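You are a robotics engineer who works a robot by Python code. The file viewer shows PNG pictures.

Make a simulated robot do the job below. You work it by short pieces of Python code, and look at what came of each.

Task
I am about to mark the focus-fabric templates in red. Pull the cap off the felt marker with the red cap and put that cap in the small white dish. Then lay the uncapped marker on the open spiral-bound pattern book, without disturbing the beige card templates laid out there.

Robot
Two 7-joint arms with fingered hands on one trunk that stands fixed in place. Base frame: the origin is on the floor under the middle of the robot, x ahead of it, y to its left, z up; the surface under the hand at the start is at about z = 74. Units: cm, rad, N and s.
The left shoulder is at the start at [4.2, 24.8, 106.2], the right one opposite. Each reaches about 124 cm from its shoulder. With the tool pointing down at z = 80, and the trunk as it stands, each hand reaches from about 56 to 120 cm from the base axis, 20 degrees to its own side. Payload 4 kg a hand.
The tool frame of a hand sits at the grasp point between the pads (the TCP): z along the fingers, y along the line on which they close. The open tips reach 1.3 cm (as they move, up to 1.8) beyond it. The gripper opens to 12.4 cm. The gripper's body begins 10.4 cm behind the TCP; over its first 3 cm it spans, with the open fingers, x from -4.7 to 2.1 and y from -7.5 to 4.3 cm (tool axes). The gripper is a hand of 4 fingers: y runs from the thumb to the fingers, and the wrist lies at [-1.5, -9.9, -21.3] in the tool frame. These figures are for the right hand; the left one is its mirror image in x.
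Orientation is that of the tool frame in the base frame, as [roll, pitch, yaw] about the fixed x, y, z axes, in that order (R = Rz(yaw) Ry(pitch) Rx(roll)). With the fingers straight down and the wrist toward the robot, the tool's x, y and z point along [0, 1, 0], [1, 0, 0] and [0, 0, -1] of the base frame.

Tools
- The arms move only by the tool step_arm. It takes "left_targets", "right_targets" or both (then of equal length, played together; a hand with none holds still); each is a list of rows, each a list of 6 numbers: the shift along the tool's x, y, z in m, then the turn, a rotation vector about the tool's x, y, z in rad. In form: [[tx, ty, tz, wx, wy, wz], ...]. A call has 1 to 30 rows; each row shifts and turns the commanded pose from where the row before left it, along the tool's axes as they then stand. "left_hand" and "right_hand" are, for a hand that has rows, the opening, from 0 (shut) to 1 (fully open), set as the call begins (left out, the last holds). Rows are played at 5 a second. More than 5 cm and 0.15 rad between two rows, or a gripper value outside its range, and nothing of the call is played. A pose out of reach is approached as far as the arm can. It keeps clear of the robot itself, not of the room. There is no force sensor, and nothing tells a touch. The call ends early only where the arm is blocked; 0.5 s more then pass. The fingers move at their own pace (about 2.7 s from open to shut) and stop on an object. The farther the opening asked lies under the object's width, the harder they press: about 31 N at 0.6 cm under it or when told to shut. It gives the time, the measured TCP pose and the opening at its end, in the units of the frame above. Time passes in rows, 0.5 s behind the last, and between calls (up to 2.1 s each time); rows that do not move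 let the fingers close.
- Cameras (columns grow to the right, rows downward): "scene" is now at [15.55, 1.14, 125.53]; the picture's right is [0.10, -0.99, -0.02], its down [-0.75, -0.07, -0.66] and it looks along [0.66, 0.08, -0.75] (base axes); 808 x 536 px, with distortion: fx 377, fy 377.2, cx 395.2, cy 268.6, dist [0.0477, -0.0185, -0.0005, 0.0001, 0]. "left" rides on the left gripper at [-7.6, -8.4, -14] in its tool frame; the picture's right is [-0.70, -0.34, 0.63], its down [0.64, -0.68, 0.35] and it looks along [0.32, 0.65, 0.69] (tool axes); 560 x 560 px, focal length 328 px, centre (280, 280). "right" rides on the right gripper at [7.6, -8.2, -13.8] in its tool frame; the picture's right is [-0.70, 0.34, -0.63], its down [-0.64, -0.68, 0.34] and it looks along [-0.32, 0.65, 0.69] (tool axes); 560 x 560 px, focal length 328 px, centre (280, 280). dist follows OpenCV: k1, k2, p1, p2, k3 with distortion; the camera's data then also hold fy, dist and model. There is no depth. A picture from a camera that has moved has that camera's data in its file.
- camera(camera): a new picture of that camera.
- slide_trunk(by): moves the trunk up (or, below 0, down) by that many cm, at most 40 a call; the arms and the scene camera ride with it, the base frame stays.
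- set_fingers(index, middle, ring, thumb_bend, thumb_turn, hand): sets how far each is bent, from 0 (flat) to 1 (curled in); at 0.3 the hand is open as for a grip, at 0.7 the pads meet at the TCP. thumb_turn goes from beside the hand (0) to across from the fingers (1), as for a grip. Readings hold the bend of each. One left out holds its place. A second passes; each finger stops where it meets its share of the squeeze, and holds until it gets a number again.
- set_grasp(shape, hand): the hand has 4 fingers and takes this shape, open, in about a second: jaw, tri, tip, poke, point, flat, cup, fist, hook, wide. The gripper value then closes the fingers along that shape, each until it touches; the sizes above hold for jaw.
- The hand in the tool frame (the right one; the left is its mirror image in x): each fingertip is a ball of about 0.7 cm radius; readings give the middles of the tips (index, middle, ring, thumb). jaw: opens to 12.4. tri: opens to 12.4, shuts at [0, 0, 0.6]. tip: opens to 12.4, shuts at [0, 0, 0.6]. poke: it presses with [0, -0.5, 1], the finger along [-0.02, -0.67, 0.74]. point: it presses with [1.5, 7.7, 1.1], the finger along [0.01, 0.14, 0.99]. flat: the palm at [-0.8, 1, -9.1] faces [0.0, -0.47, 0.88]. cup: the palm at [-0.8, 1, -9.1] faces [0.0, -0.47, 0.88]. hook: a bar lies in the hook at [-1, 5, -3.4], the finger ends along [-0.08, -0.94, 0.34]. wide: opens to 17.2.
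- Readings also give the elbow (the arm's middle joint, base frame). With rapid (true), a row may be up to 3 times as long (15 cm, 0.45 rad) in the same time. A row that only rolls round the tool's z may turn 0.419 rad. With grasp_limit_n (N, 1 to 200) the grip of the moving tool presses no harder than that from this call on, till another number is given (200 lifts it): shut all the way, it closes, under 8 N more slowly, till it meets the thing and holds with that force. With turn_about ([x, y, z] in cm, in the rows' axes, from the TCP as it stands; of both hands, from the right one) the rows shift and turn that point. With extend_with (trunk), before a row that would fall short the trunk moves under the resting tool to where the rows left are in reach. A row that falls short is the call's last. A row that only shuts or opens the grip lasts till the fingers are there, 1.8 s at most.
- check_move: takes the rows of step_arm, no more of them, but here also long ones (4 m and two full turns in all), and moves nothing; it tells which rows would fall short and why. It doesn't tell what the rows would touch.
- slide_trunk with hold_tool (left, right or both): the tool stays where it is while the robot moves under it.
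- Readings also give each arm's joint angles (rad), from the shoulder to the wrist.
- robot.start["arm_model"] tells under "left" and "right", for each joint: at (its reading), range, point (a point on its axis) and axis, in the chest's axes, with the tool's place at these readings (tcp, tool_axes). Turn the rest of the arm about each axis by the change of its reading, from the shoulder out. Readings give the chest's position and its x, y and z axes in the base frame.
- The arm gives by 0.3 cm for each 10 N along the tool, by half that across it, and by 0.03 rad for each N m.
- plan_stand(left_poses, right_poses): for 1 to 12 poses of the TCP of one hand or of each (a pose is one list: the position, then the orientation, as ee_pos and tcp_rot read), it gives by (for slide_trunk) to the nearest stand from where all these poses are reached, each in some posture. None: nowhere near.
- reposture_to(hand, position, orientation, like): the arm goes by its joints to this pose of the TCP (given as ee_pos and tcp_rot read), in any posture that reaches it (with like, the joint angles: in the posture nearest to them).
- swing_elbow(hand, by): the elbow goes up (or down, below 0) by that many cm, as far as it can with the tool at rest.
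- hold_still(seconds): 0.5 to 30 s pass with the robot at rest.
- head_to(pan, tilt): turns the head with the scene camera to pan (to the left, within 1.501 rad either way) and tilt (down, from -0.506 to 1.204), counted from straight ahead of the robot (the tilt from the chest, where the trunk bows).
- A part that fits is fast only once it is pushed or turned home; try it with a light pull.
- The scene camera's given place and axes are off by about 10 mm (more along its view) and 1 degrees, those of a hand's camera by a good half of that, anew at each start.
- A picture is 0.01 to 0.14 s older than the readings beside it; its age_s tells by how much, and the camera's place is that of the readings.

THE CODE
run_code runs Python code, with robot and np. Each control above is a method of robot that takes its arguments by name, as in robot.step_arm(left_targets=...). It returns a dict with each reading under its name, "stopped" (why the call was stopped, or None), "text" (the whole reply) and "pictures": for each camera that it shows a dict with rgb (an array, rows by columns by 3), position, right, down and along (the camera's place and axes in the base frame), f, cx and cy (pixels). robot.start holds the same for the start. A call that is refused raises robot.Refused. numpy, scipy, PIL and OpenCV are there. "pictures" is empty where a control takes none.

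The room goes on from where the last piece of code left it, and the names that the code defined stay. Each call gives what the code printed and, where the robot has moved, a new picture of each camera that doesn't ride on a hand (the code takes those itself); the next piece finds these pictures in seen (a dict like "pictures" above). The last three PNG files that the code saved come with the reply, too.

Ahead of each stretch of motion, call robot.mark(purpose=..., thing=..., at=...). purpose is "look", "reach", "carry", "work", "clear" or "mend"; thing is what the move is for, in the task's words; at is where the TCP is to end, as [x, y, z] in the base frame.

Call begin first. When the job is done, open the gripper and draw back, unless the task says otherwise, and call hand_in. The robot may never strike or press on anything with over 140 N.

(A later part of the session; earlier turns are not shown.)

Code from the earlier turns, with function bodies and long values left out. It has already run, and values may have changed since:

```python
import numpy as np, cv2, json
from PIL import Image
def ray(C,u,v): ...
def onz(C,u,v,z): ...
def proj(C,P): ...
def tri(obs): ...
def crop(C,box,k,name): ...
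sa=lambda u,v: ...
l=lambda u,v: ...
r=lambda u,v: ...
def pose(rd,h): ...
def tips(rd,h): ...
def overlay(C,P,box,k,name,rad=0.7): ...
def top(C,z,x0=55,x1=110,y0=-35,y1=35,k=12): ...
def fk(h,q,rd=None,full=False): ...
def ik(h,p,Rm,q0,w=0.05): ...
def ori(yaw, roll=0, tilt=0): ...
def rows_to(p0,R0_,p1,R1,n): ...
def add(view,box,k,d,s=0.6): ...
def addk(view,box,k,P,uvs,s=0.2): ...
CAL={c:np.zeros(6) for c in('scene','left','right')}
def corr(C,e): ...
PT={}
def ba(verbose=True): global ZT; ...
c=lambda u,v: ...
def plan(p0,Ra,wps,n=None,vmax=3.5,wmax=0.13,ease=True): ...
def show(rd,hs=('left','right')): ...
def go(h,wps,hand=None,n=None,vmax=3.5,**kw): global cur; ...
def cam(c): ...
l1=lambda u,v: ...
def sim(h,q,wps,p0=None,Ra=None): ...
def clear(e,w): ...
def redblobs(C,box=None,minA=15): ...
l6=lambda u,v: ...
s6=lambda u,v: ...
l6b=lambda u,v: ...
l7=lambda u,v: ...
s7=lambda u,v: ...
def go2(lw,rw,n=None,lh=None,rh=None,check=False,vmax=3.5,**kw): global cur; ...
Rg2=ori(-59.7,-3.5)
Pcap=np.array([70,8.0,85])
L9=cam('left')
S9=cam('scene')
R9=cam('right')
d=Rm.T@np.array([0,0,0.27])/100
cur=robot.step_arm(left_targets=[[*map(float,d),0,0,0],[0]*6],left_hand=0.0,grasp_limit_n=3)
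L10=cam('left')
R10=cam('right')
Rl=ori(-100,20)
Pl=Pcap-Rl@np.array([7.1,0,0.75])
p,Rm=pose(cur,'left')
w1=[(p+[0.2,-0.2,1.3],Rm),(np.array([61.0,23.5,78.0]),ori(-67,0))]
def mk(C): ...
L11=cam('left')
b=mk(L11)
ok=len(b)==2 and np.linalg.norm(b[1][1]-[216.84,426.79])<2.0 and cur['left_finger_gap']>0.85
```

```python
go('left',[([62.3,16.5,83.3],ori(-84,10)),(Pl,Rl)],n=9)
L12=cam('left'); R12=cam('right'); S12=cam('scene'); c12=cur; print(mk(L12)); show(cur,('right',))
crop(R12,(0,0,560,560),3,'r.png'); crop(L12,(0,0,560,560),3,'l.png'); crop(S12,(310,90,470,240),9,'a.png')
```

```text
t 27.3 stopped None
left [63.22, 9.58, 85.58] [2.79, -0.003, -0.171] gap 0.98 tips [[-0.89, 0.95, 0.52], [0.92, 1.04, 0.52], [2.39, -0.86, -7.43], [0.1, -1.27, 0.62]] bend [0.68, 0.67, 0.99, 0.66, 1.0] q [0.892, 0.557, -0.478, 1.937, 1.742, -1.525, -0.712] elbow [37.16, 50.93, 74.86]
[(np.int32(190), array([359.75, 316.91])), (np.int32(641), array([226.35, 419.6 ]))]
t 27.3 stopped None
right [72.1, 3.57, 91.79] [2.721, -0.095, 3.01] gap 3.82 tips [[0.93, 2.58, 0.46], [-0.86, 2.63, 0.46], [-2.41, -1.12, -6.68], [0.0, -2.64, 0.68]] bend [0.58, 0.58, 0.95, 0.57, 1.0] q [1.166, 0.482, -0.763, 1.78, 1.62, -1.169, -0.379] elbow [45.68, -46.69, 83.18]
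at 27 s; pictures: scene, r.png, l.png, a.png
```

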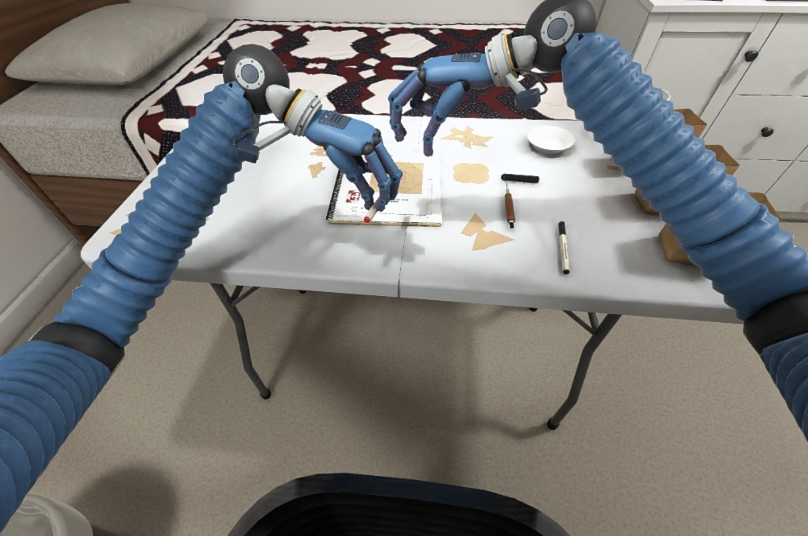

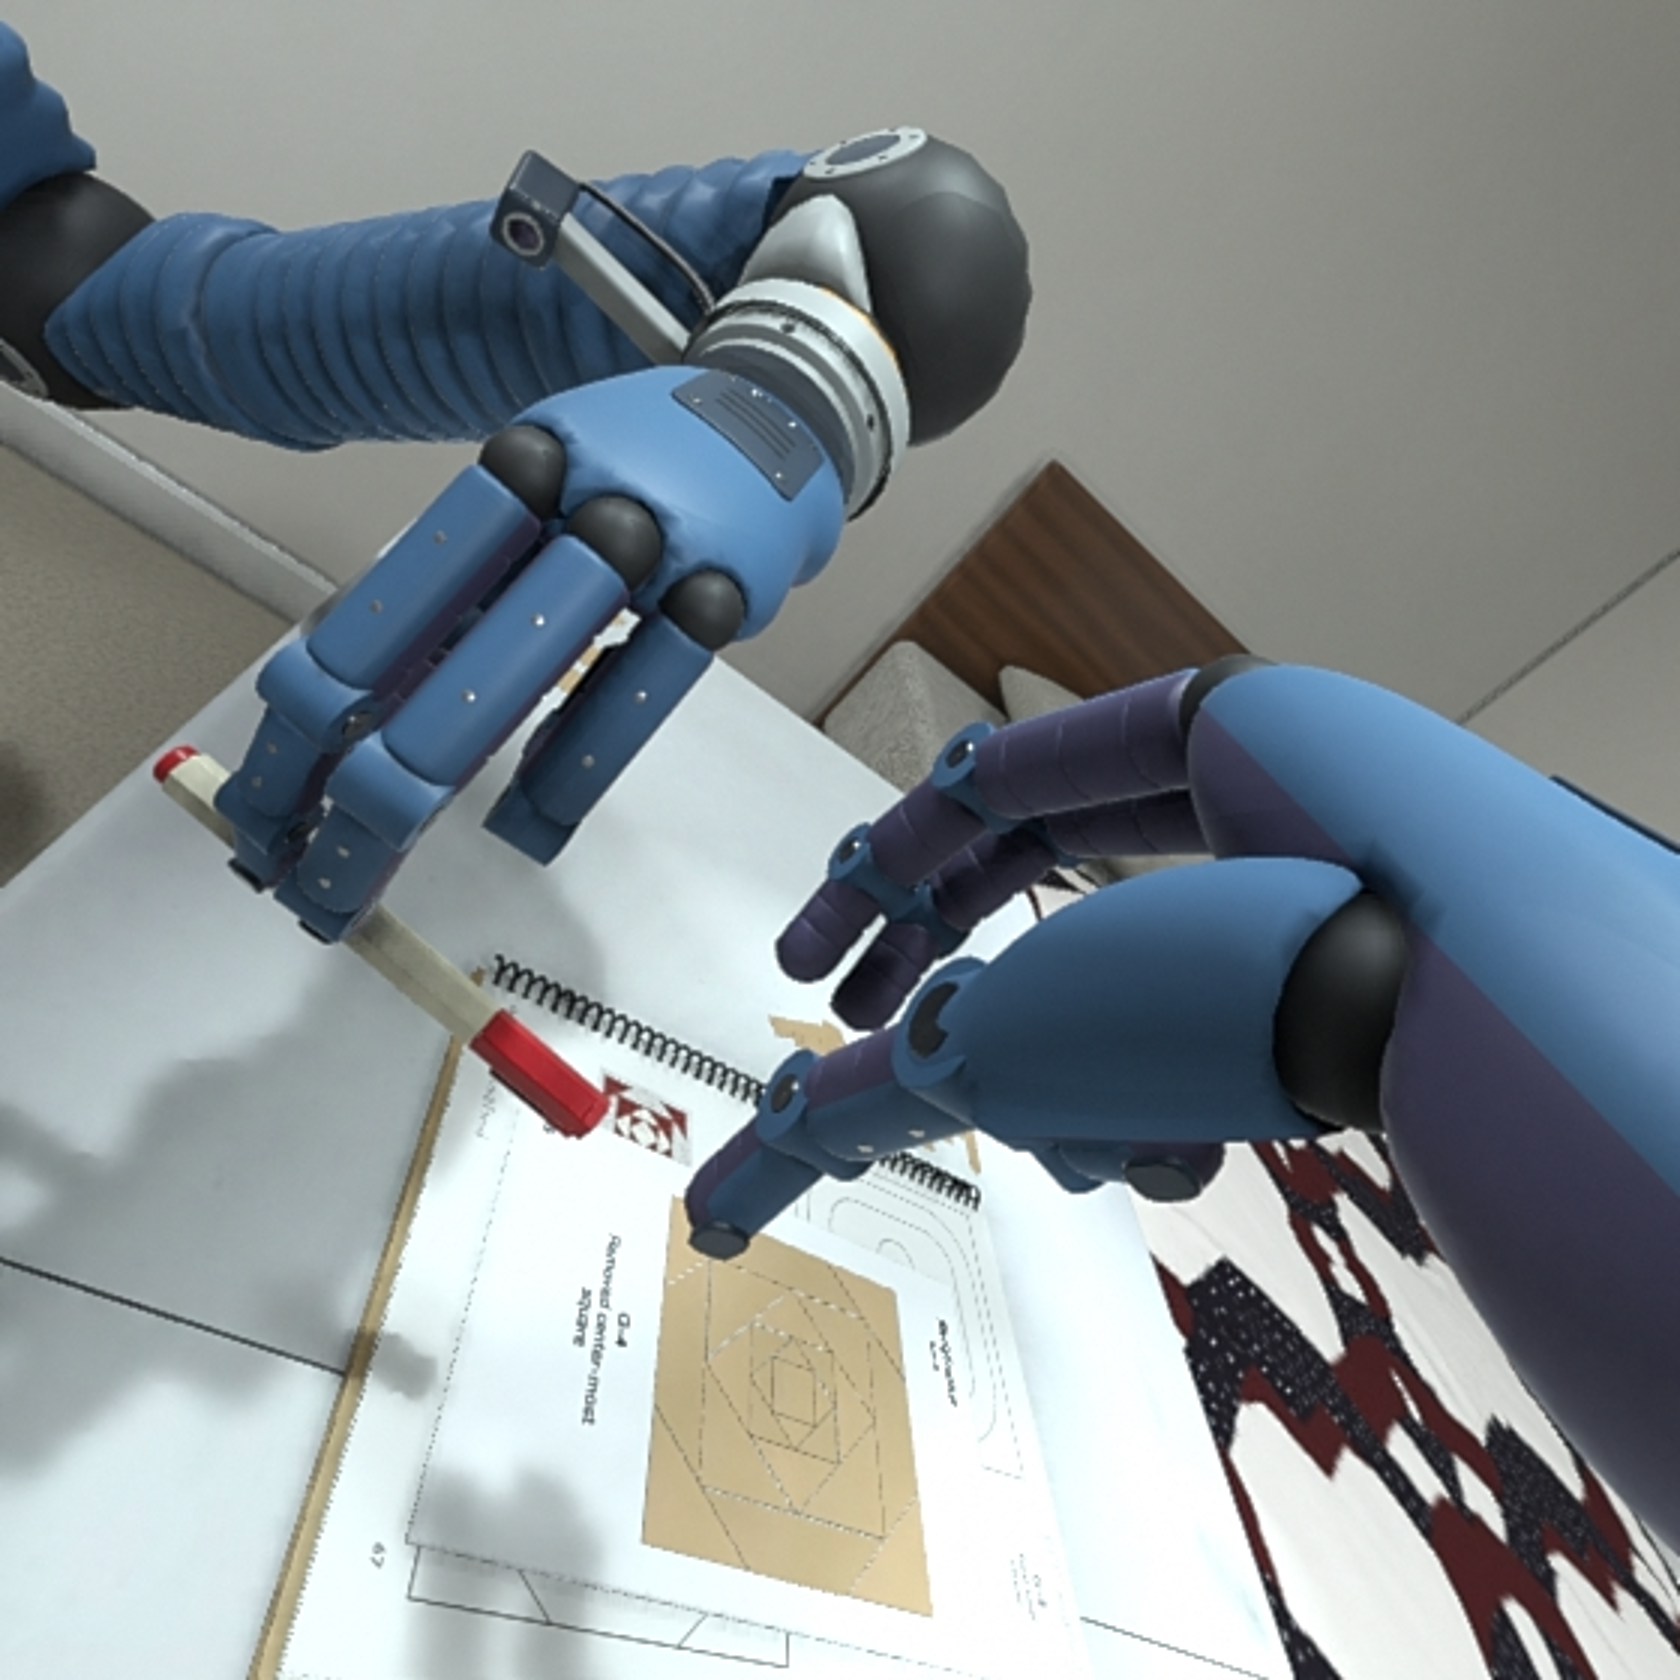

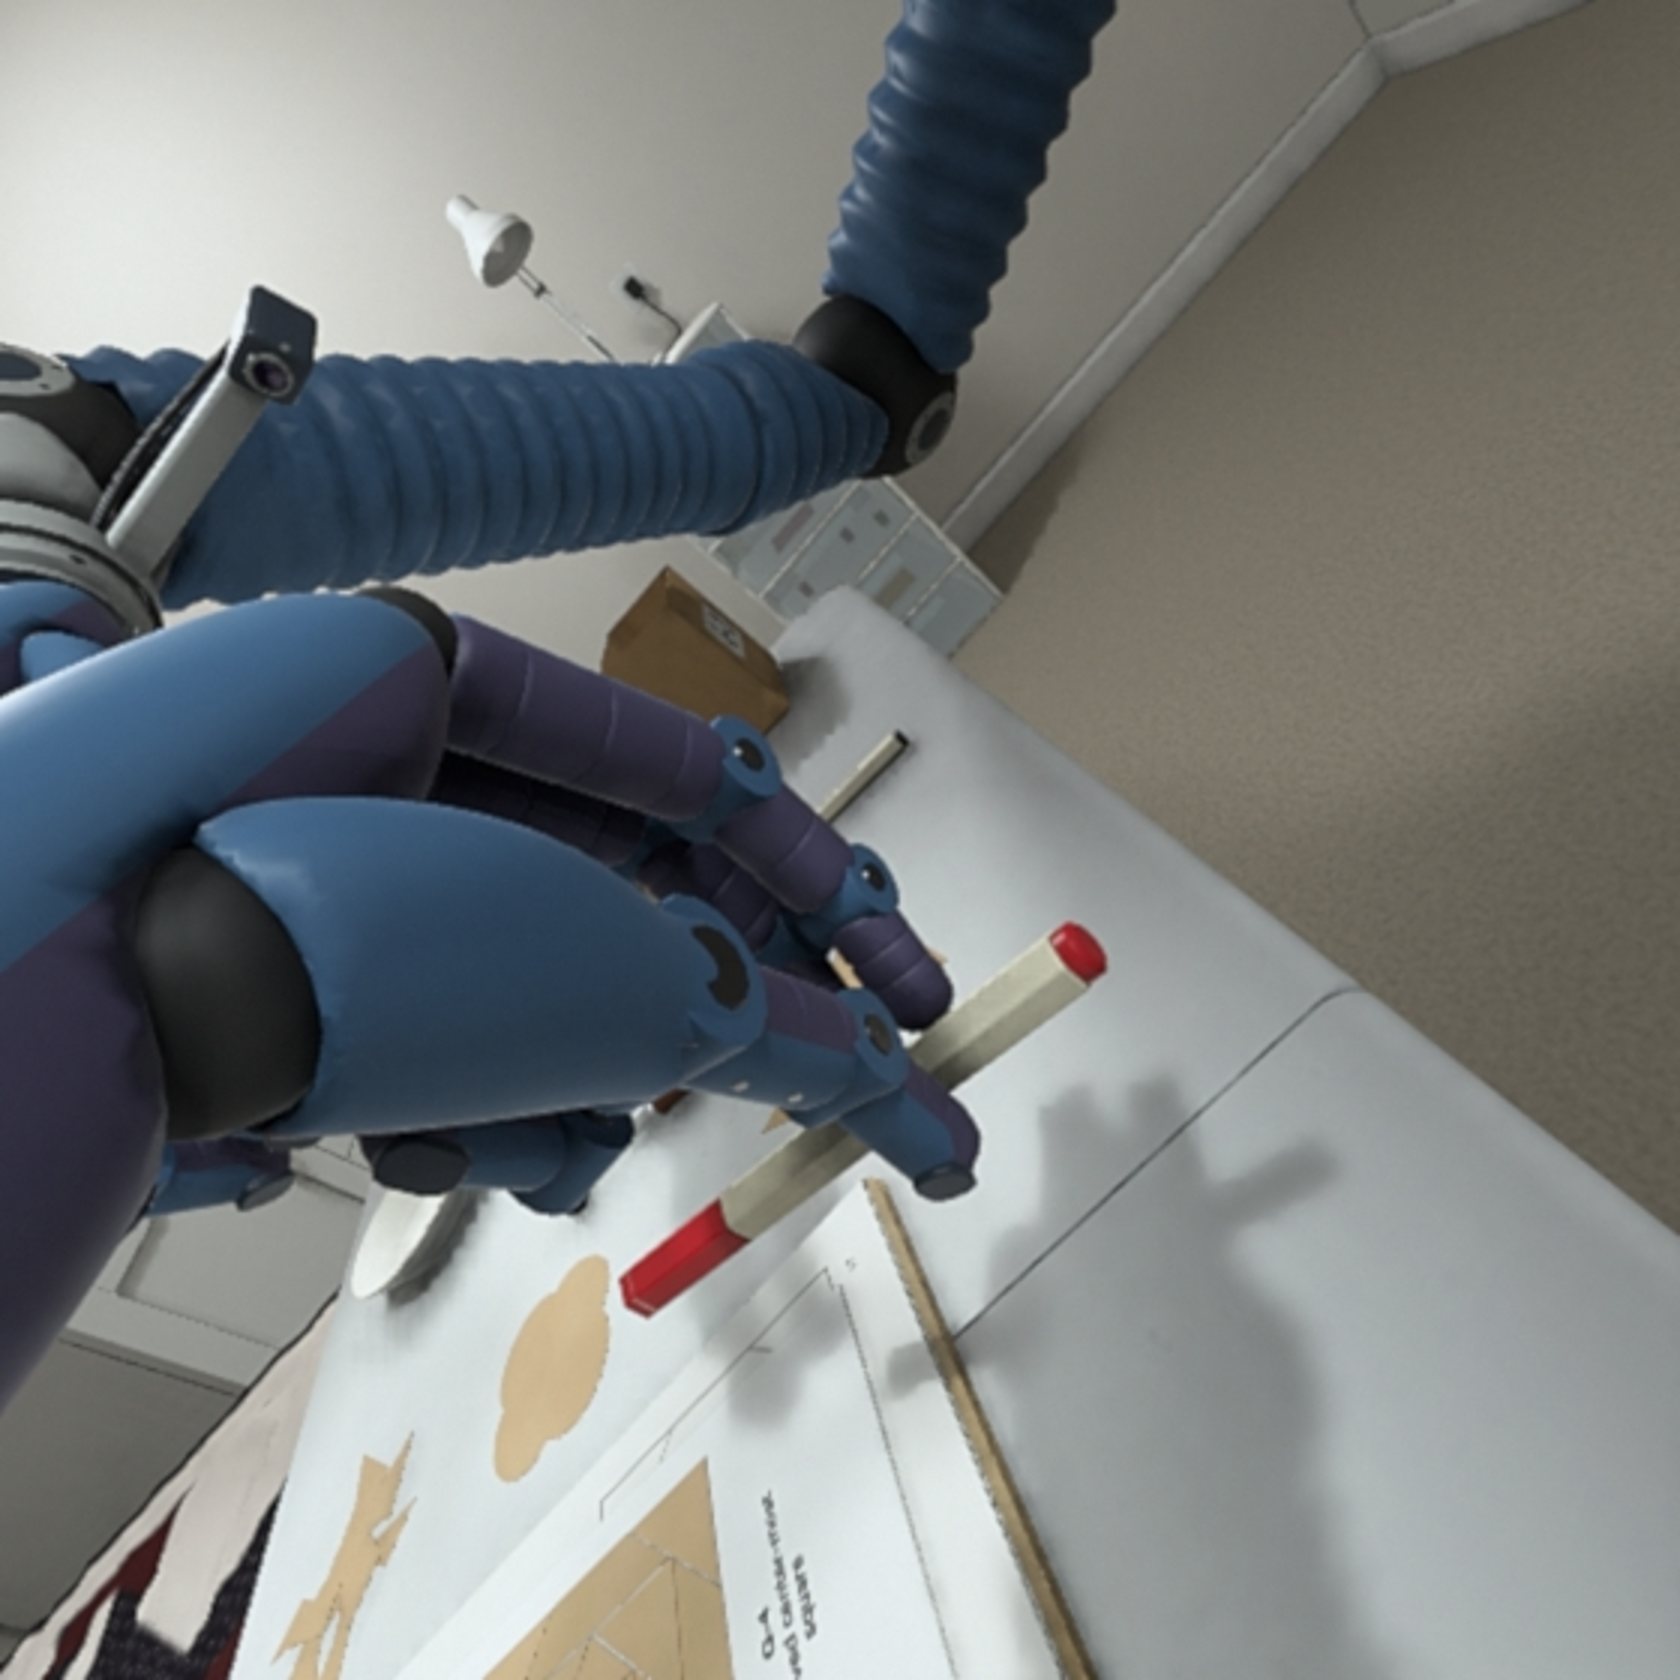

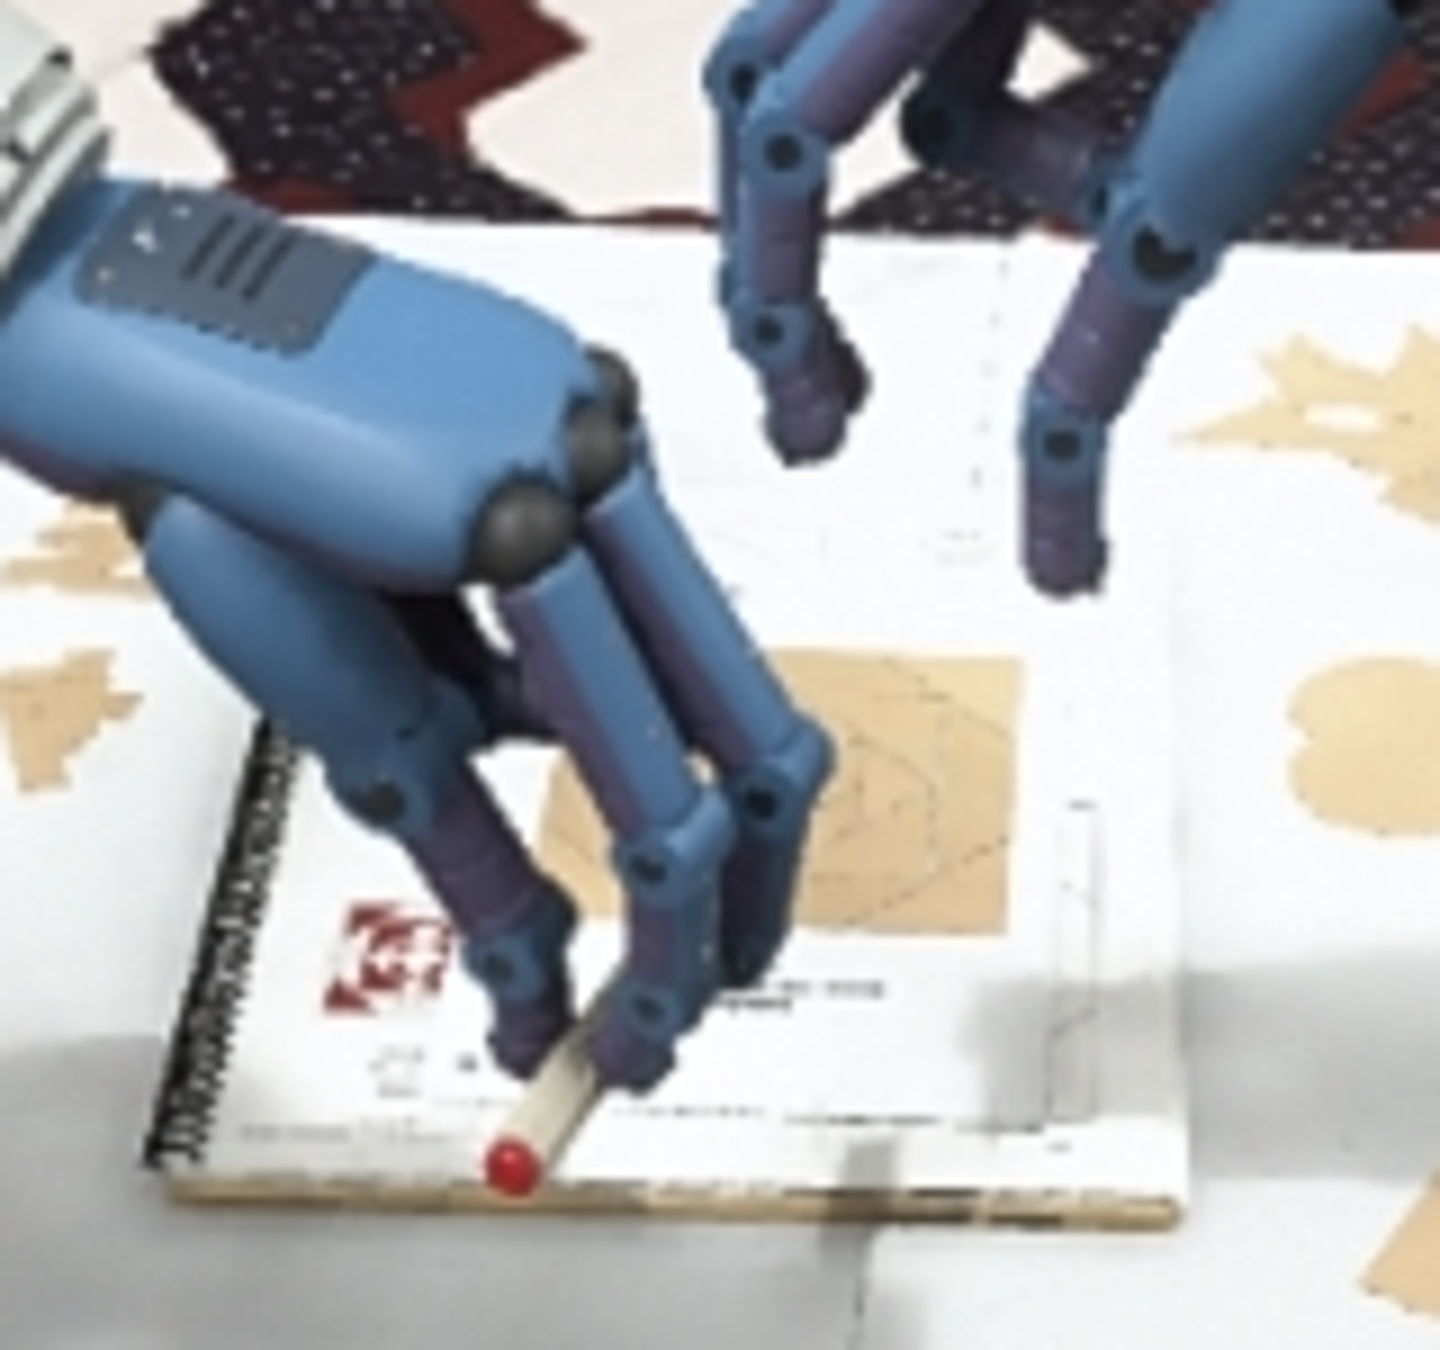

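```python
crop(R12,(40,230,220,390),9,'r.png'); crop(L12,(190,290,380,450),9,'l.png')
```

```text
at 27 s; pictures: r.png, l.png
```

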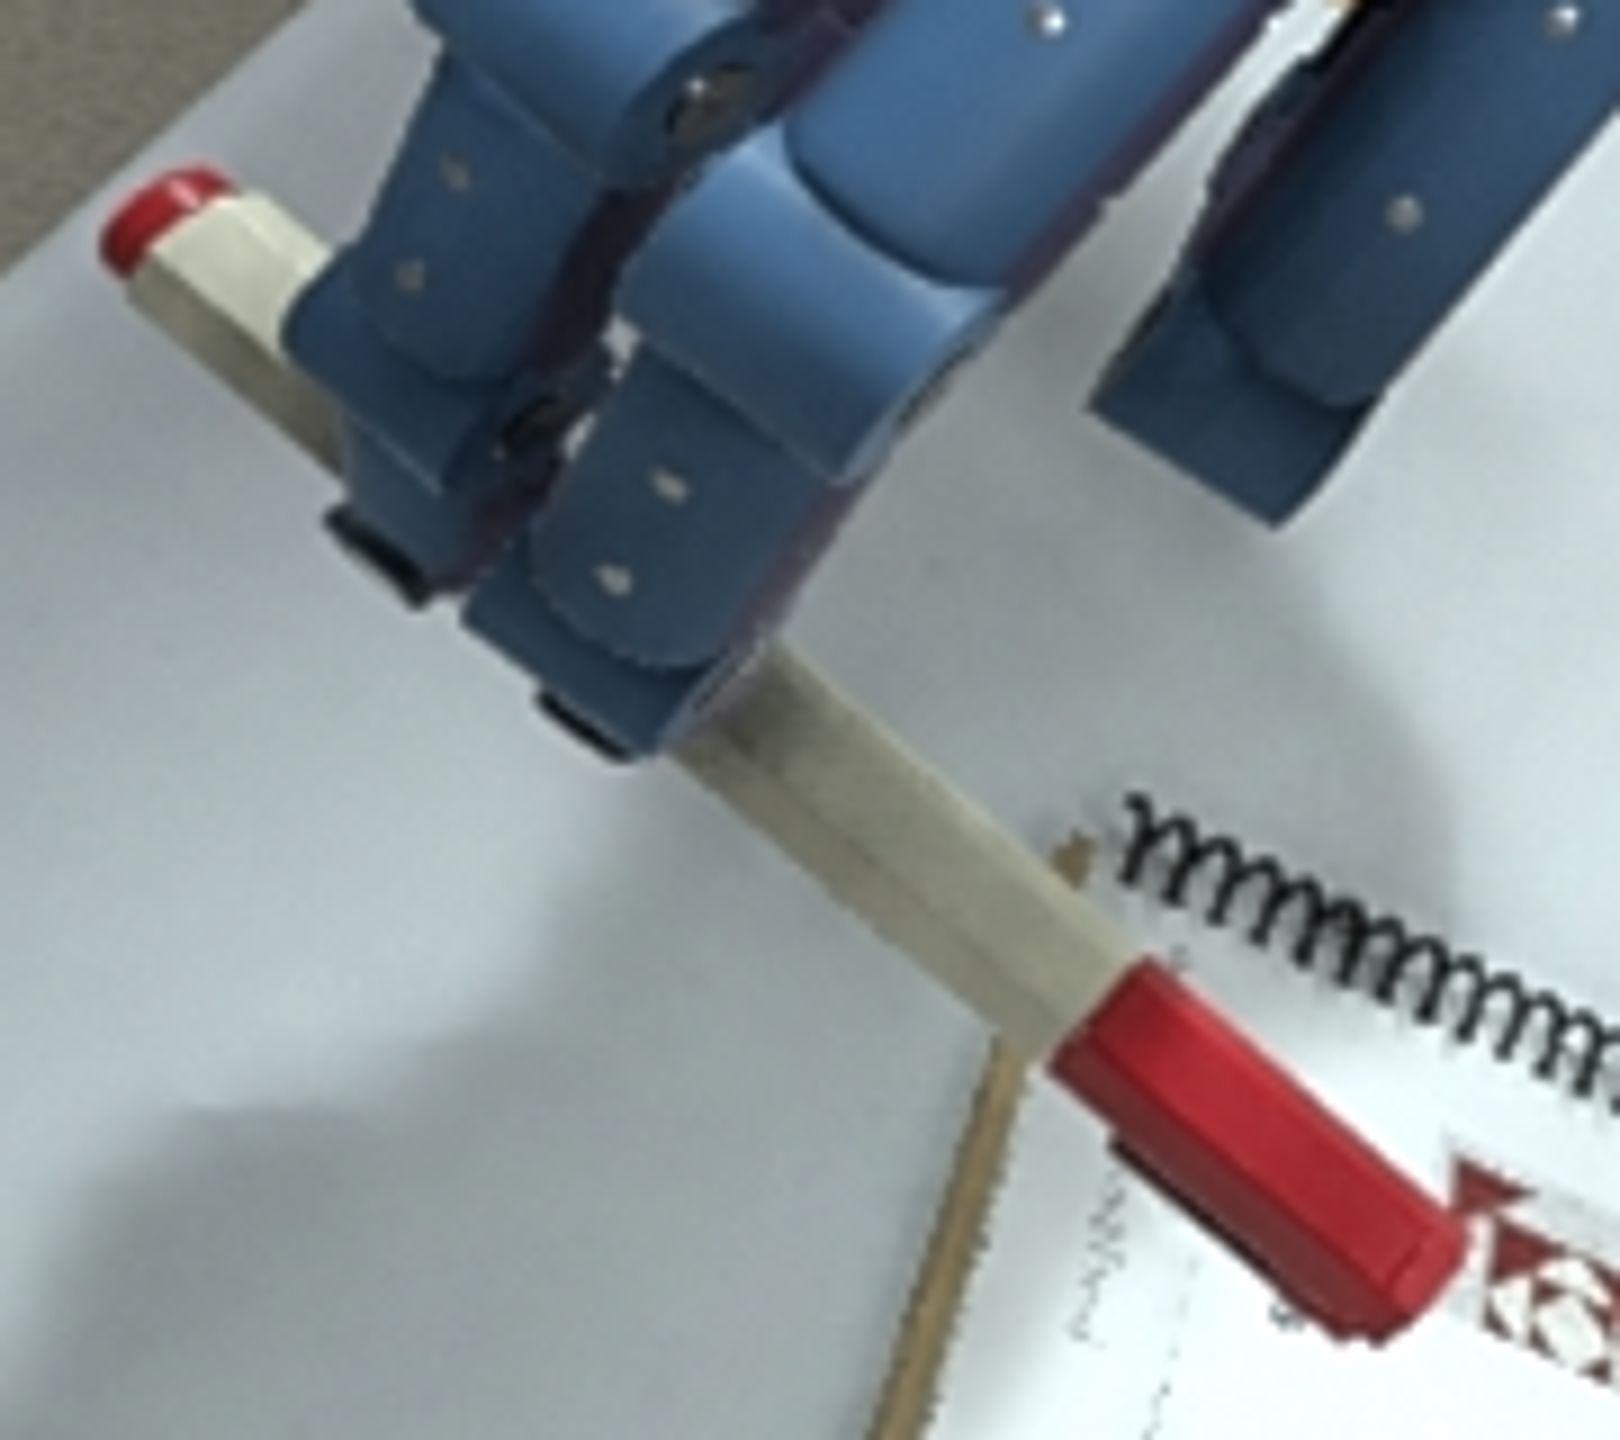

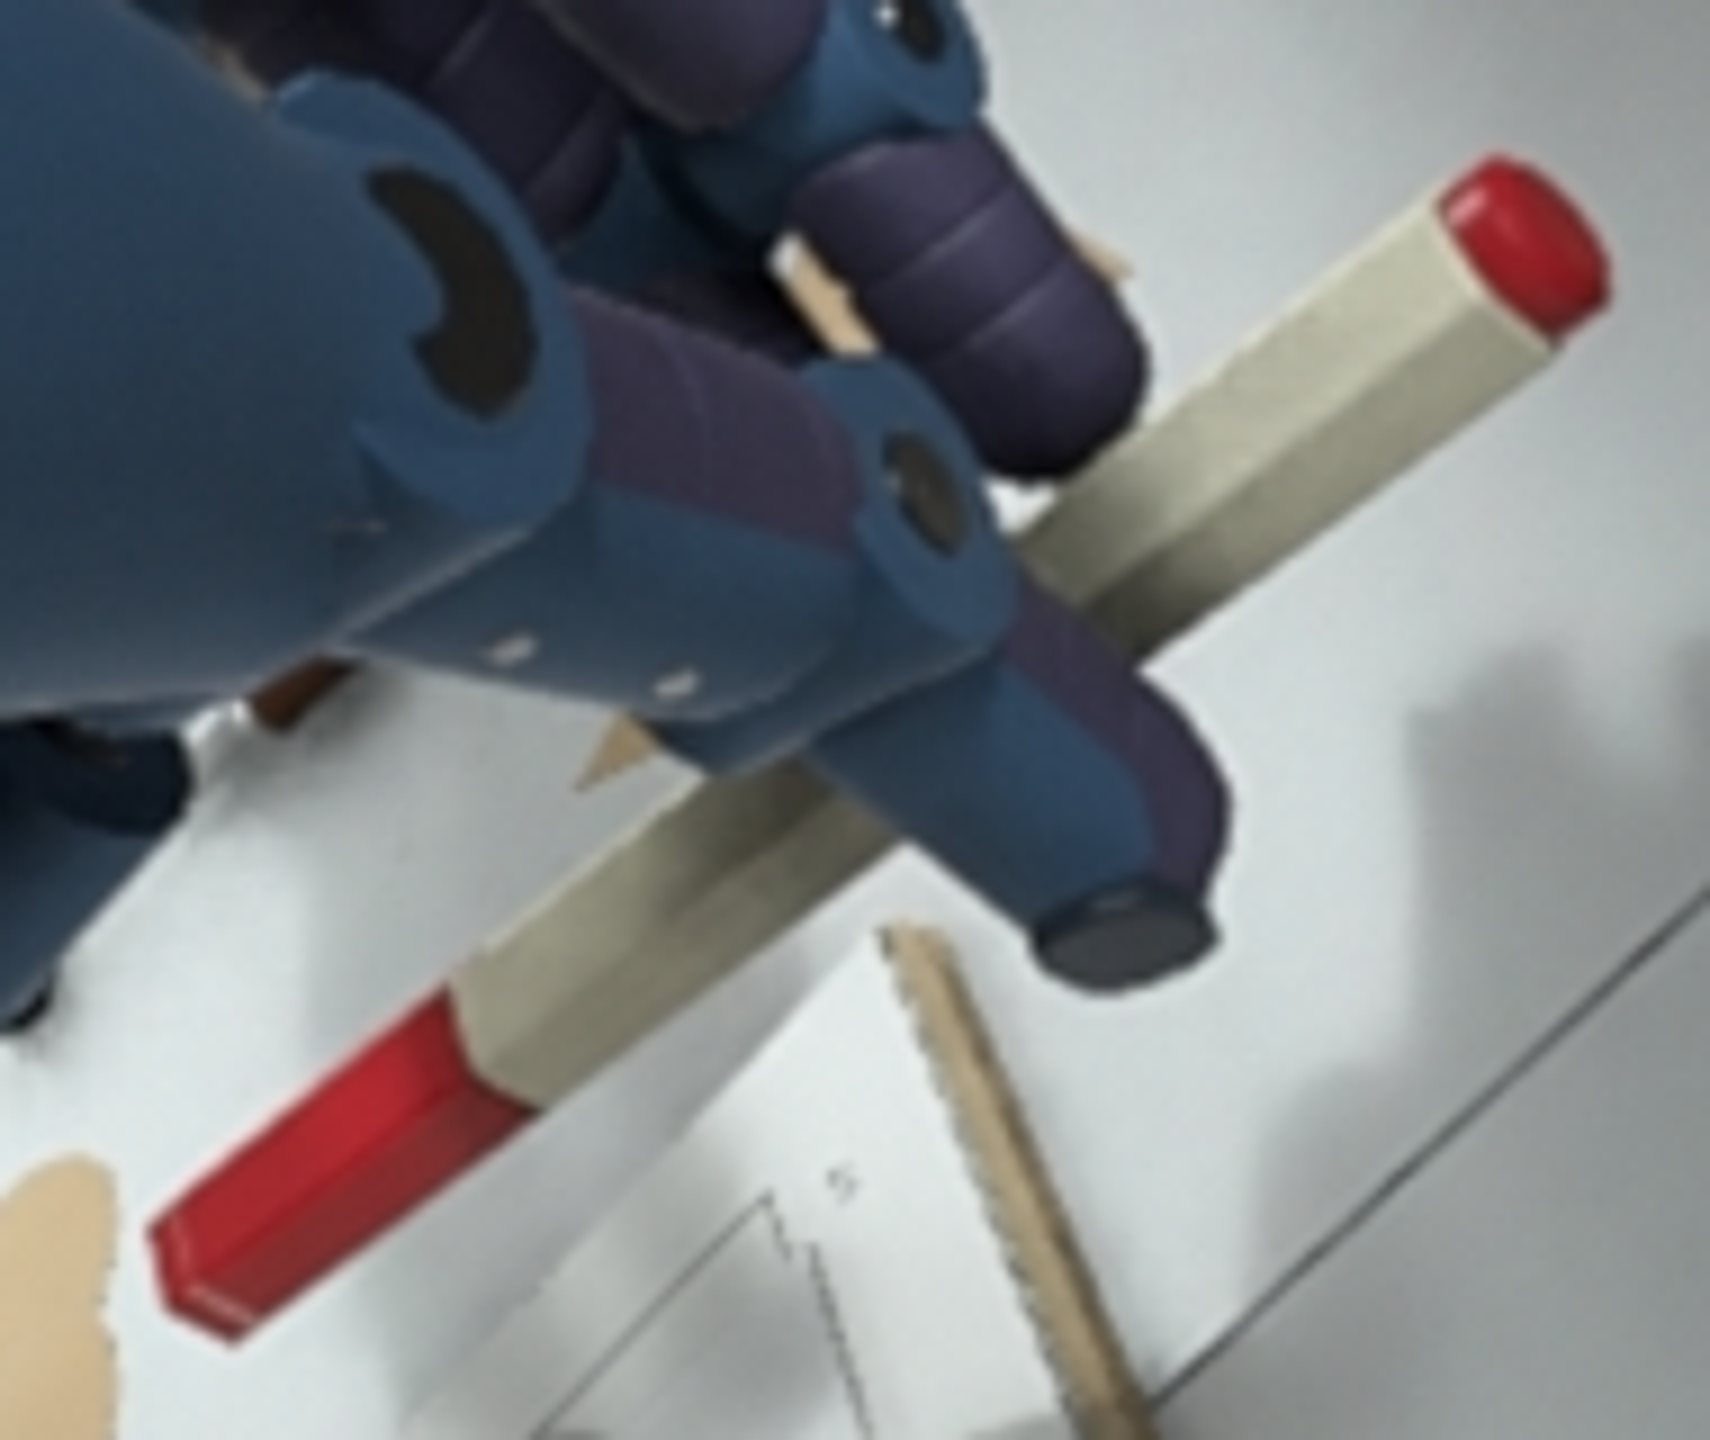

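```python
def cc(C,c): return corr(C,CAL[c])
def px(C,box,k): return lambda u,v:(C,box[0]+u/k-.5,box[1]+v/k-.5)
r_=px(cc(R12,'right'),(40,230),9); l_=px(cc(L12,'left'),(190,290),9); s_=px(cc(S12,'scene'),(310,90),9)
B,e1=tri([r_(188,238),l_(1496,275)]); J,e2=tri([r_(1098,1012),l_(495,1047)]); E,e3=tri([r_(1418,1292),l_(193,1290)])
print(B,e1,J,e2,E,e3,np.linalg.norm(J-B),np.linalg.norm(E-J))
ax=(E-B)/np.linalg.norm(E-B); print(ax,(E-J)/np.linalg.norm(E-J))
p,Rm=pose(c12,'left'); print('in left',Rm.T@(B-p),Rm.T@(J-p),Rm.T@(E-p),Rm.T@ax)
print(tri([s_(512,1166),l_(1540,240)]))
# book check
print(proj(cc(R12,'right'),PT['b_nr'])*3,proj(cc(R12,'right'),PT['b_fr'])*3,proj(cc(L12,'left'),PT['b_nr'])*3)
```

```text
[59.55 10.2  85.16] [0.01, 0.01] [68.15  7.94 84.55] [0.06, 0.06] [71.57  7.08 84.26] [0.13, 0.13] 8.913715973513048 3.5437480338985172
[ 0.97 -0.25 -0.07] [ 0.97 -0.24 -0.08]
in left [-3.73 -0.13  0.39] [5.13 0.37 1.25] [8.65 0.51 1.62] [0.99 0.05 0.1 ]
(array([59.29, 10.29, 85.25]), [0.06, 0.06])
[ 644.59 1537.97] [ 936.52 1614.26] [ 701.02 1457.26]
at 27 s; pictures: none, as the robot has not moved
```

```python
Rr2=ori(75.5,24,6.5); Cc=J+1.85*ax+0.3*Rm[:,2]; Pr=Cc-Rr2@np.array([0,0.12,0.0]); print(Pr,Rr2.T@ax)
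rw=[(Pr-Rr2[:,2]*3.0+0.3*ax,Rr2),(Pr,Rr2)]
ck=robot.check_move(right_targets=plan(*pose(cur,'right'),rw,n=6))['text']; print(ck)
if 'every row is in reach' in ck:
    robot.mark(purpose='reach',thing='red cap',at=[float(x) for x in Pr])
    go('right',rw,n=6,hand=0.22); show(cur,('left',))
    L13=cam('left'); R13=cam('right'); S13=cam('scene'); c13=cur; print(mk(L13))
    Image.fromarray(overlay(cc(R13,'right'),tips(cur,'right'),(100,200,330,430),7,None,0.6)).save('r.png')
    Image.fromarray(overlay(cc(L13,'left'),tips(cur,'right'),(150,290,380,480),7,None,0.6)).save('l.png')
```

```text
[69.89  7.27 84.09] [-1.   -0.03 -0.05]
every row is in reach
right fingertips at the last pose, as now bent (base frame): [[69.6, 10.0, 84.7], [71.4, 9.6, 84.5], [72.0, 3.0, 89.3], [69.3, 5.3, 82.3]]
t 29.0 stopped None
right [69.98, 7.17, 83.98] [2.717, -0.102, 2.931] gap 2.84 tips [[0.93, 2.09, 0.55], [-0.93, 2.16, 0.42], [-2.39, -1.05, -6.75], [0.0, -2.16, 0.69]] bend [0.61, 0.61, 0.95, 0.61, 1.0] q [1.061, 0.471, -0.822, 1.847, 1.452, -1.054, -0.291] elbow [43.16, -45.85, 78.84]
t 29.0 stopped None
left [63.13, 9.51, 85.83] [2.791, -0.004, -0.17] gap 0.0 tips [[-0.91, 0.49, 0.48], [0.86, 0.39, 0.47], [2.41, -1.02, -7.19], [0.02, -0.59, 0.58]] bend [0.7, 0.71, 0.98, 0.71, 1.0] q [0.892, 0.557, -0.478, 1.939, 1.74, -1.525, -0.71] elbow [37.16, 50.93, 74.86]
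[(np.int32(479), array([328.4 , 432.81]))]
at 29 s; pictures: scene, r.png, l.png
```

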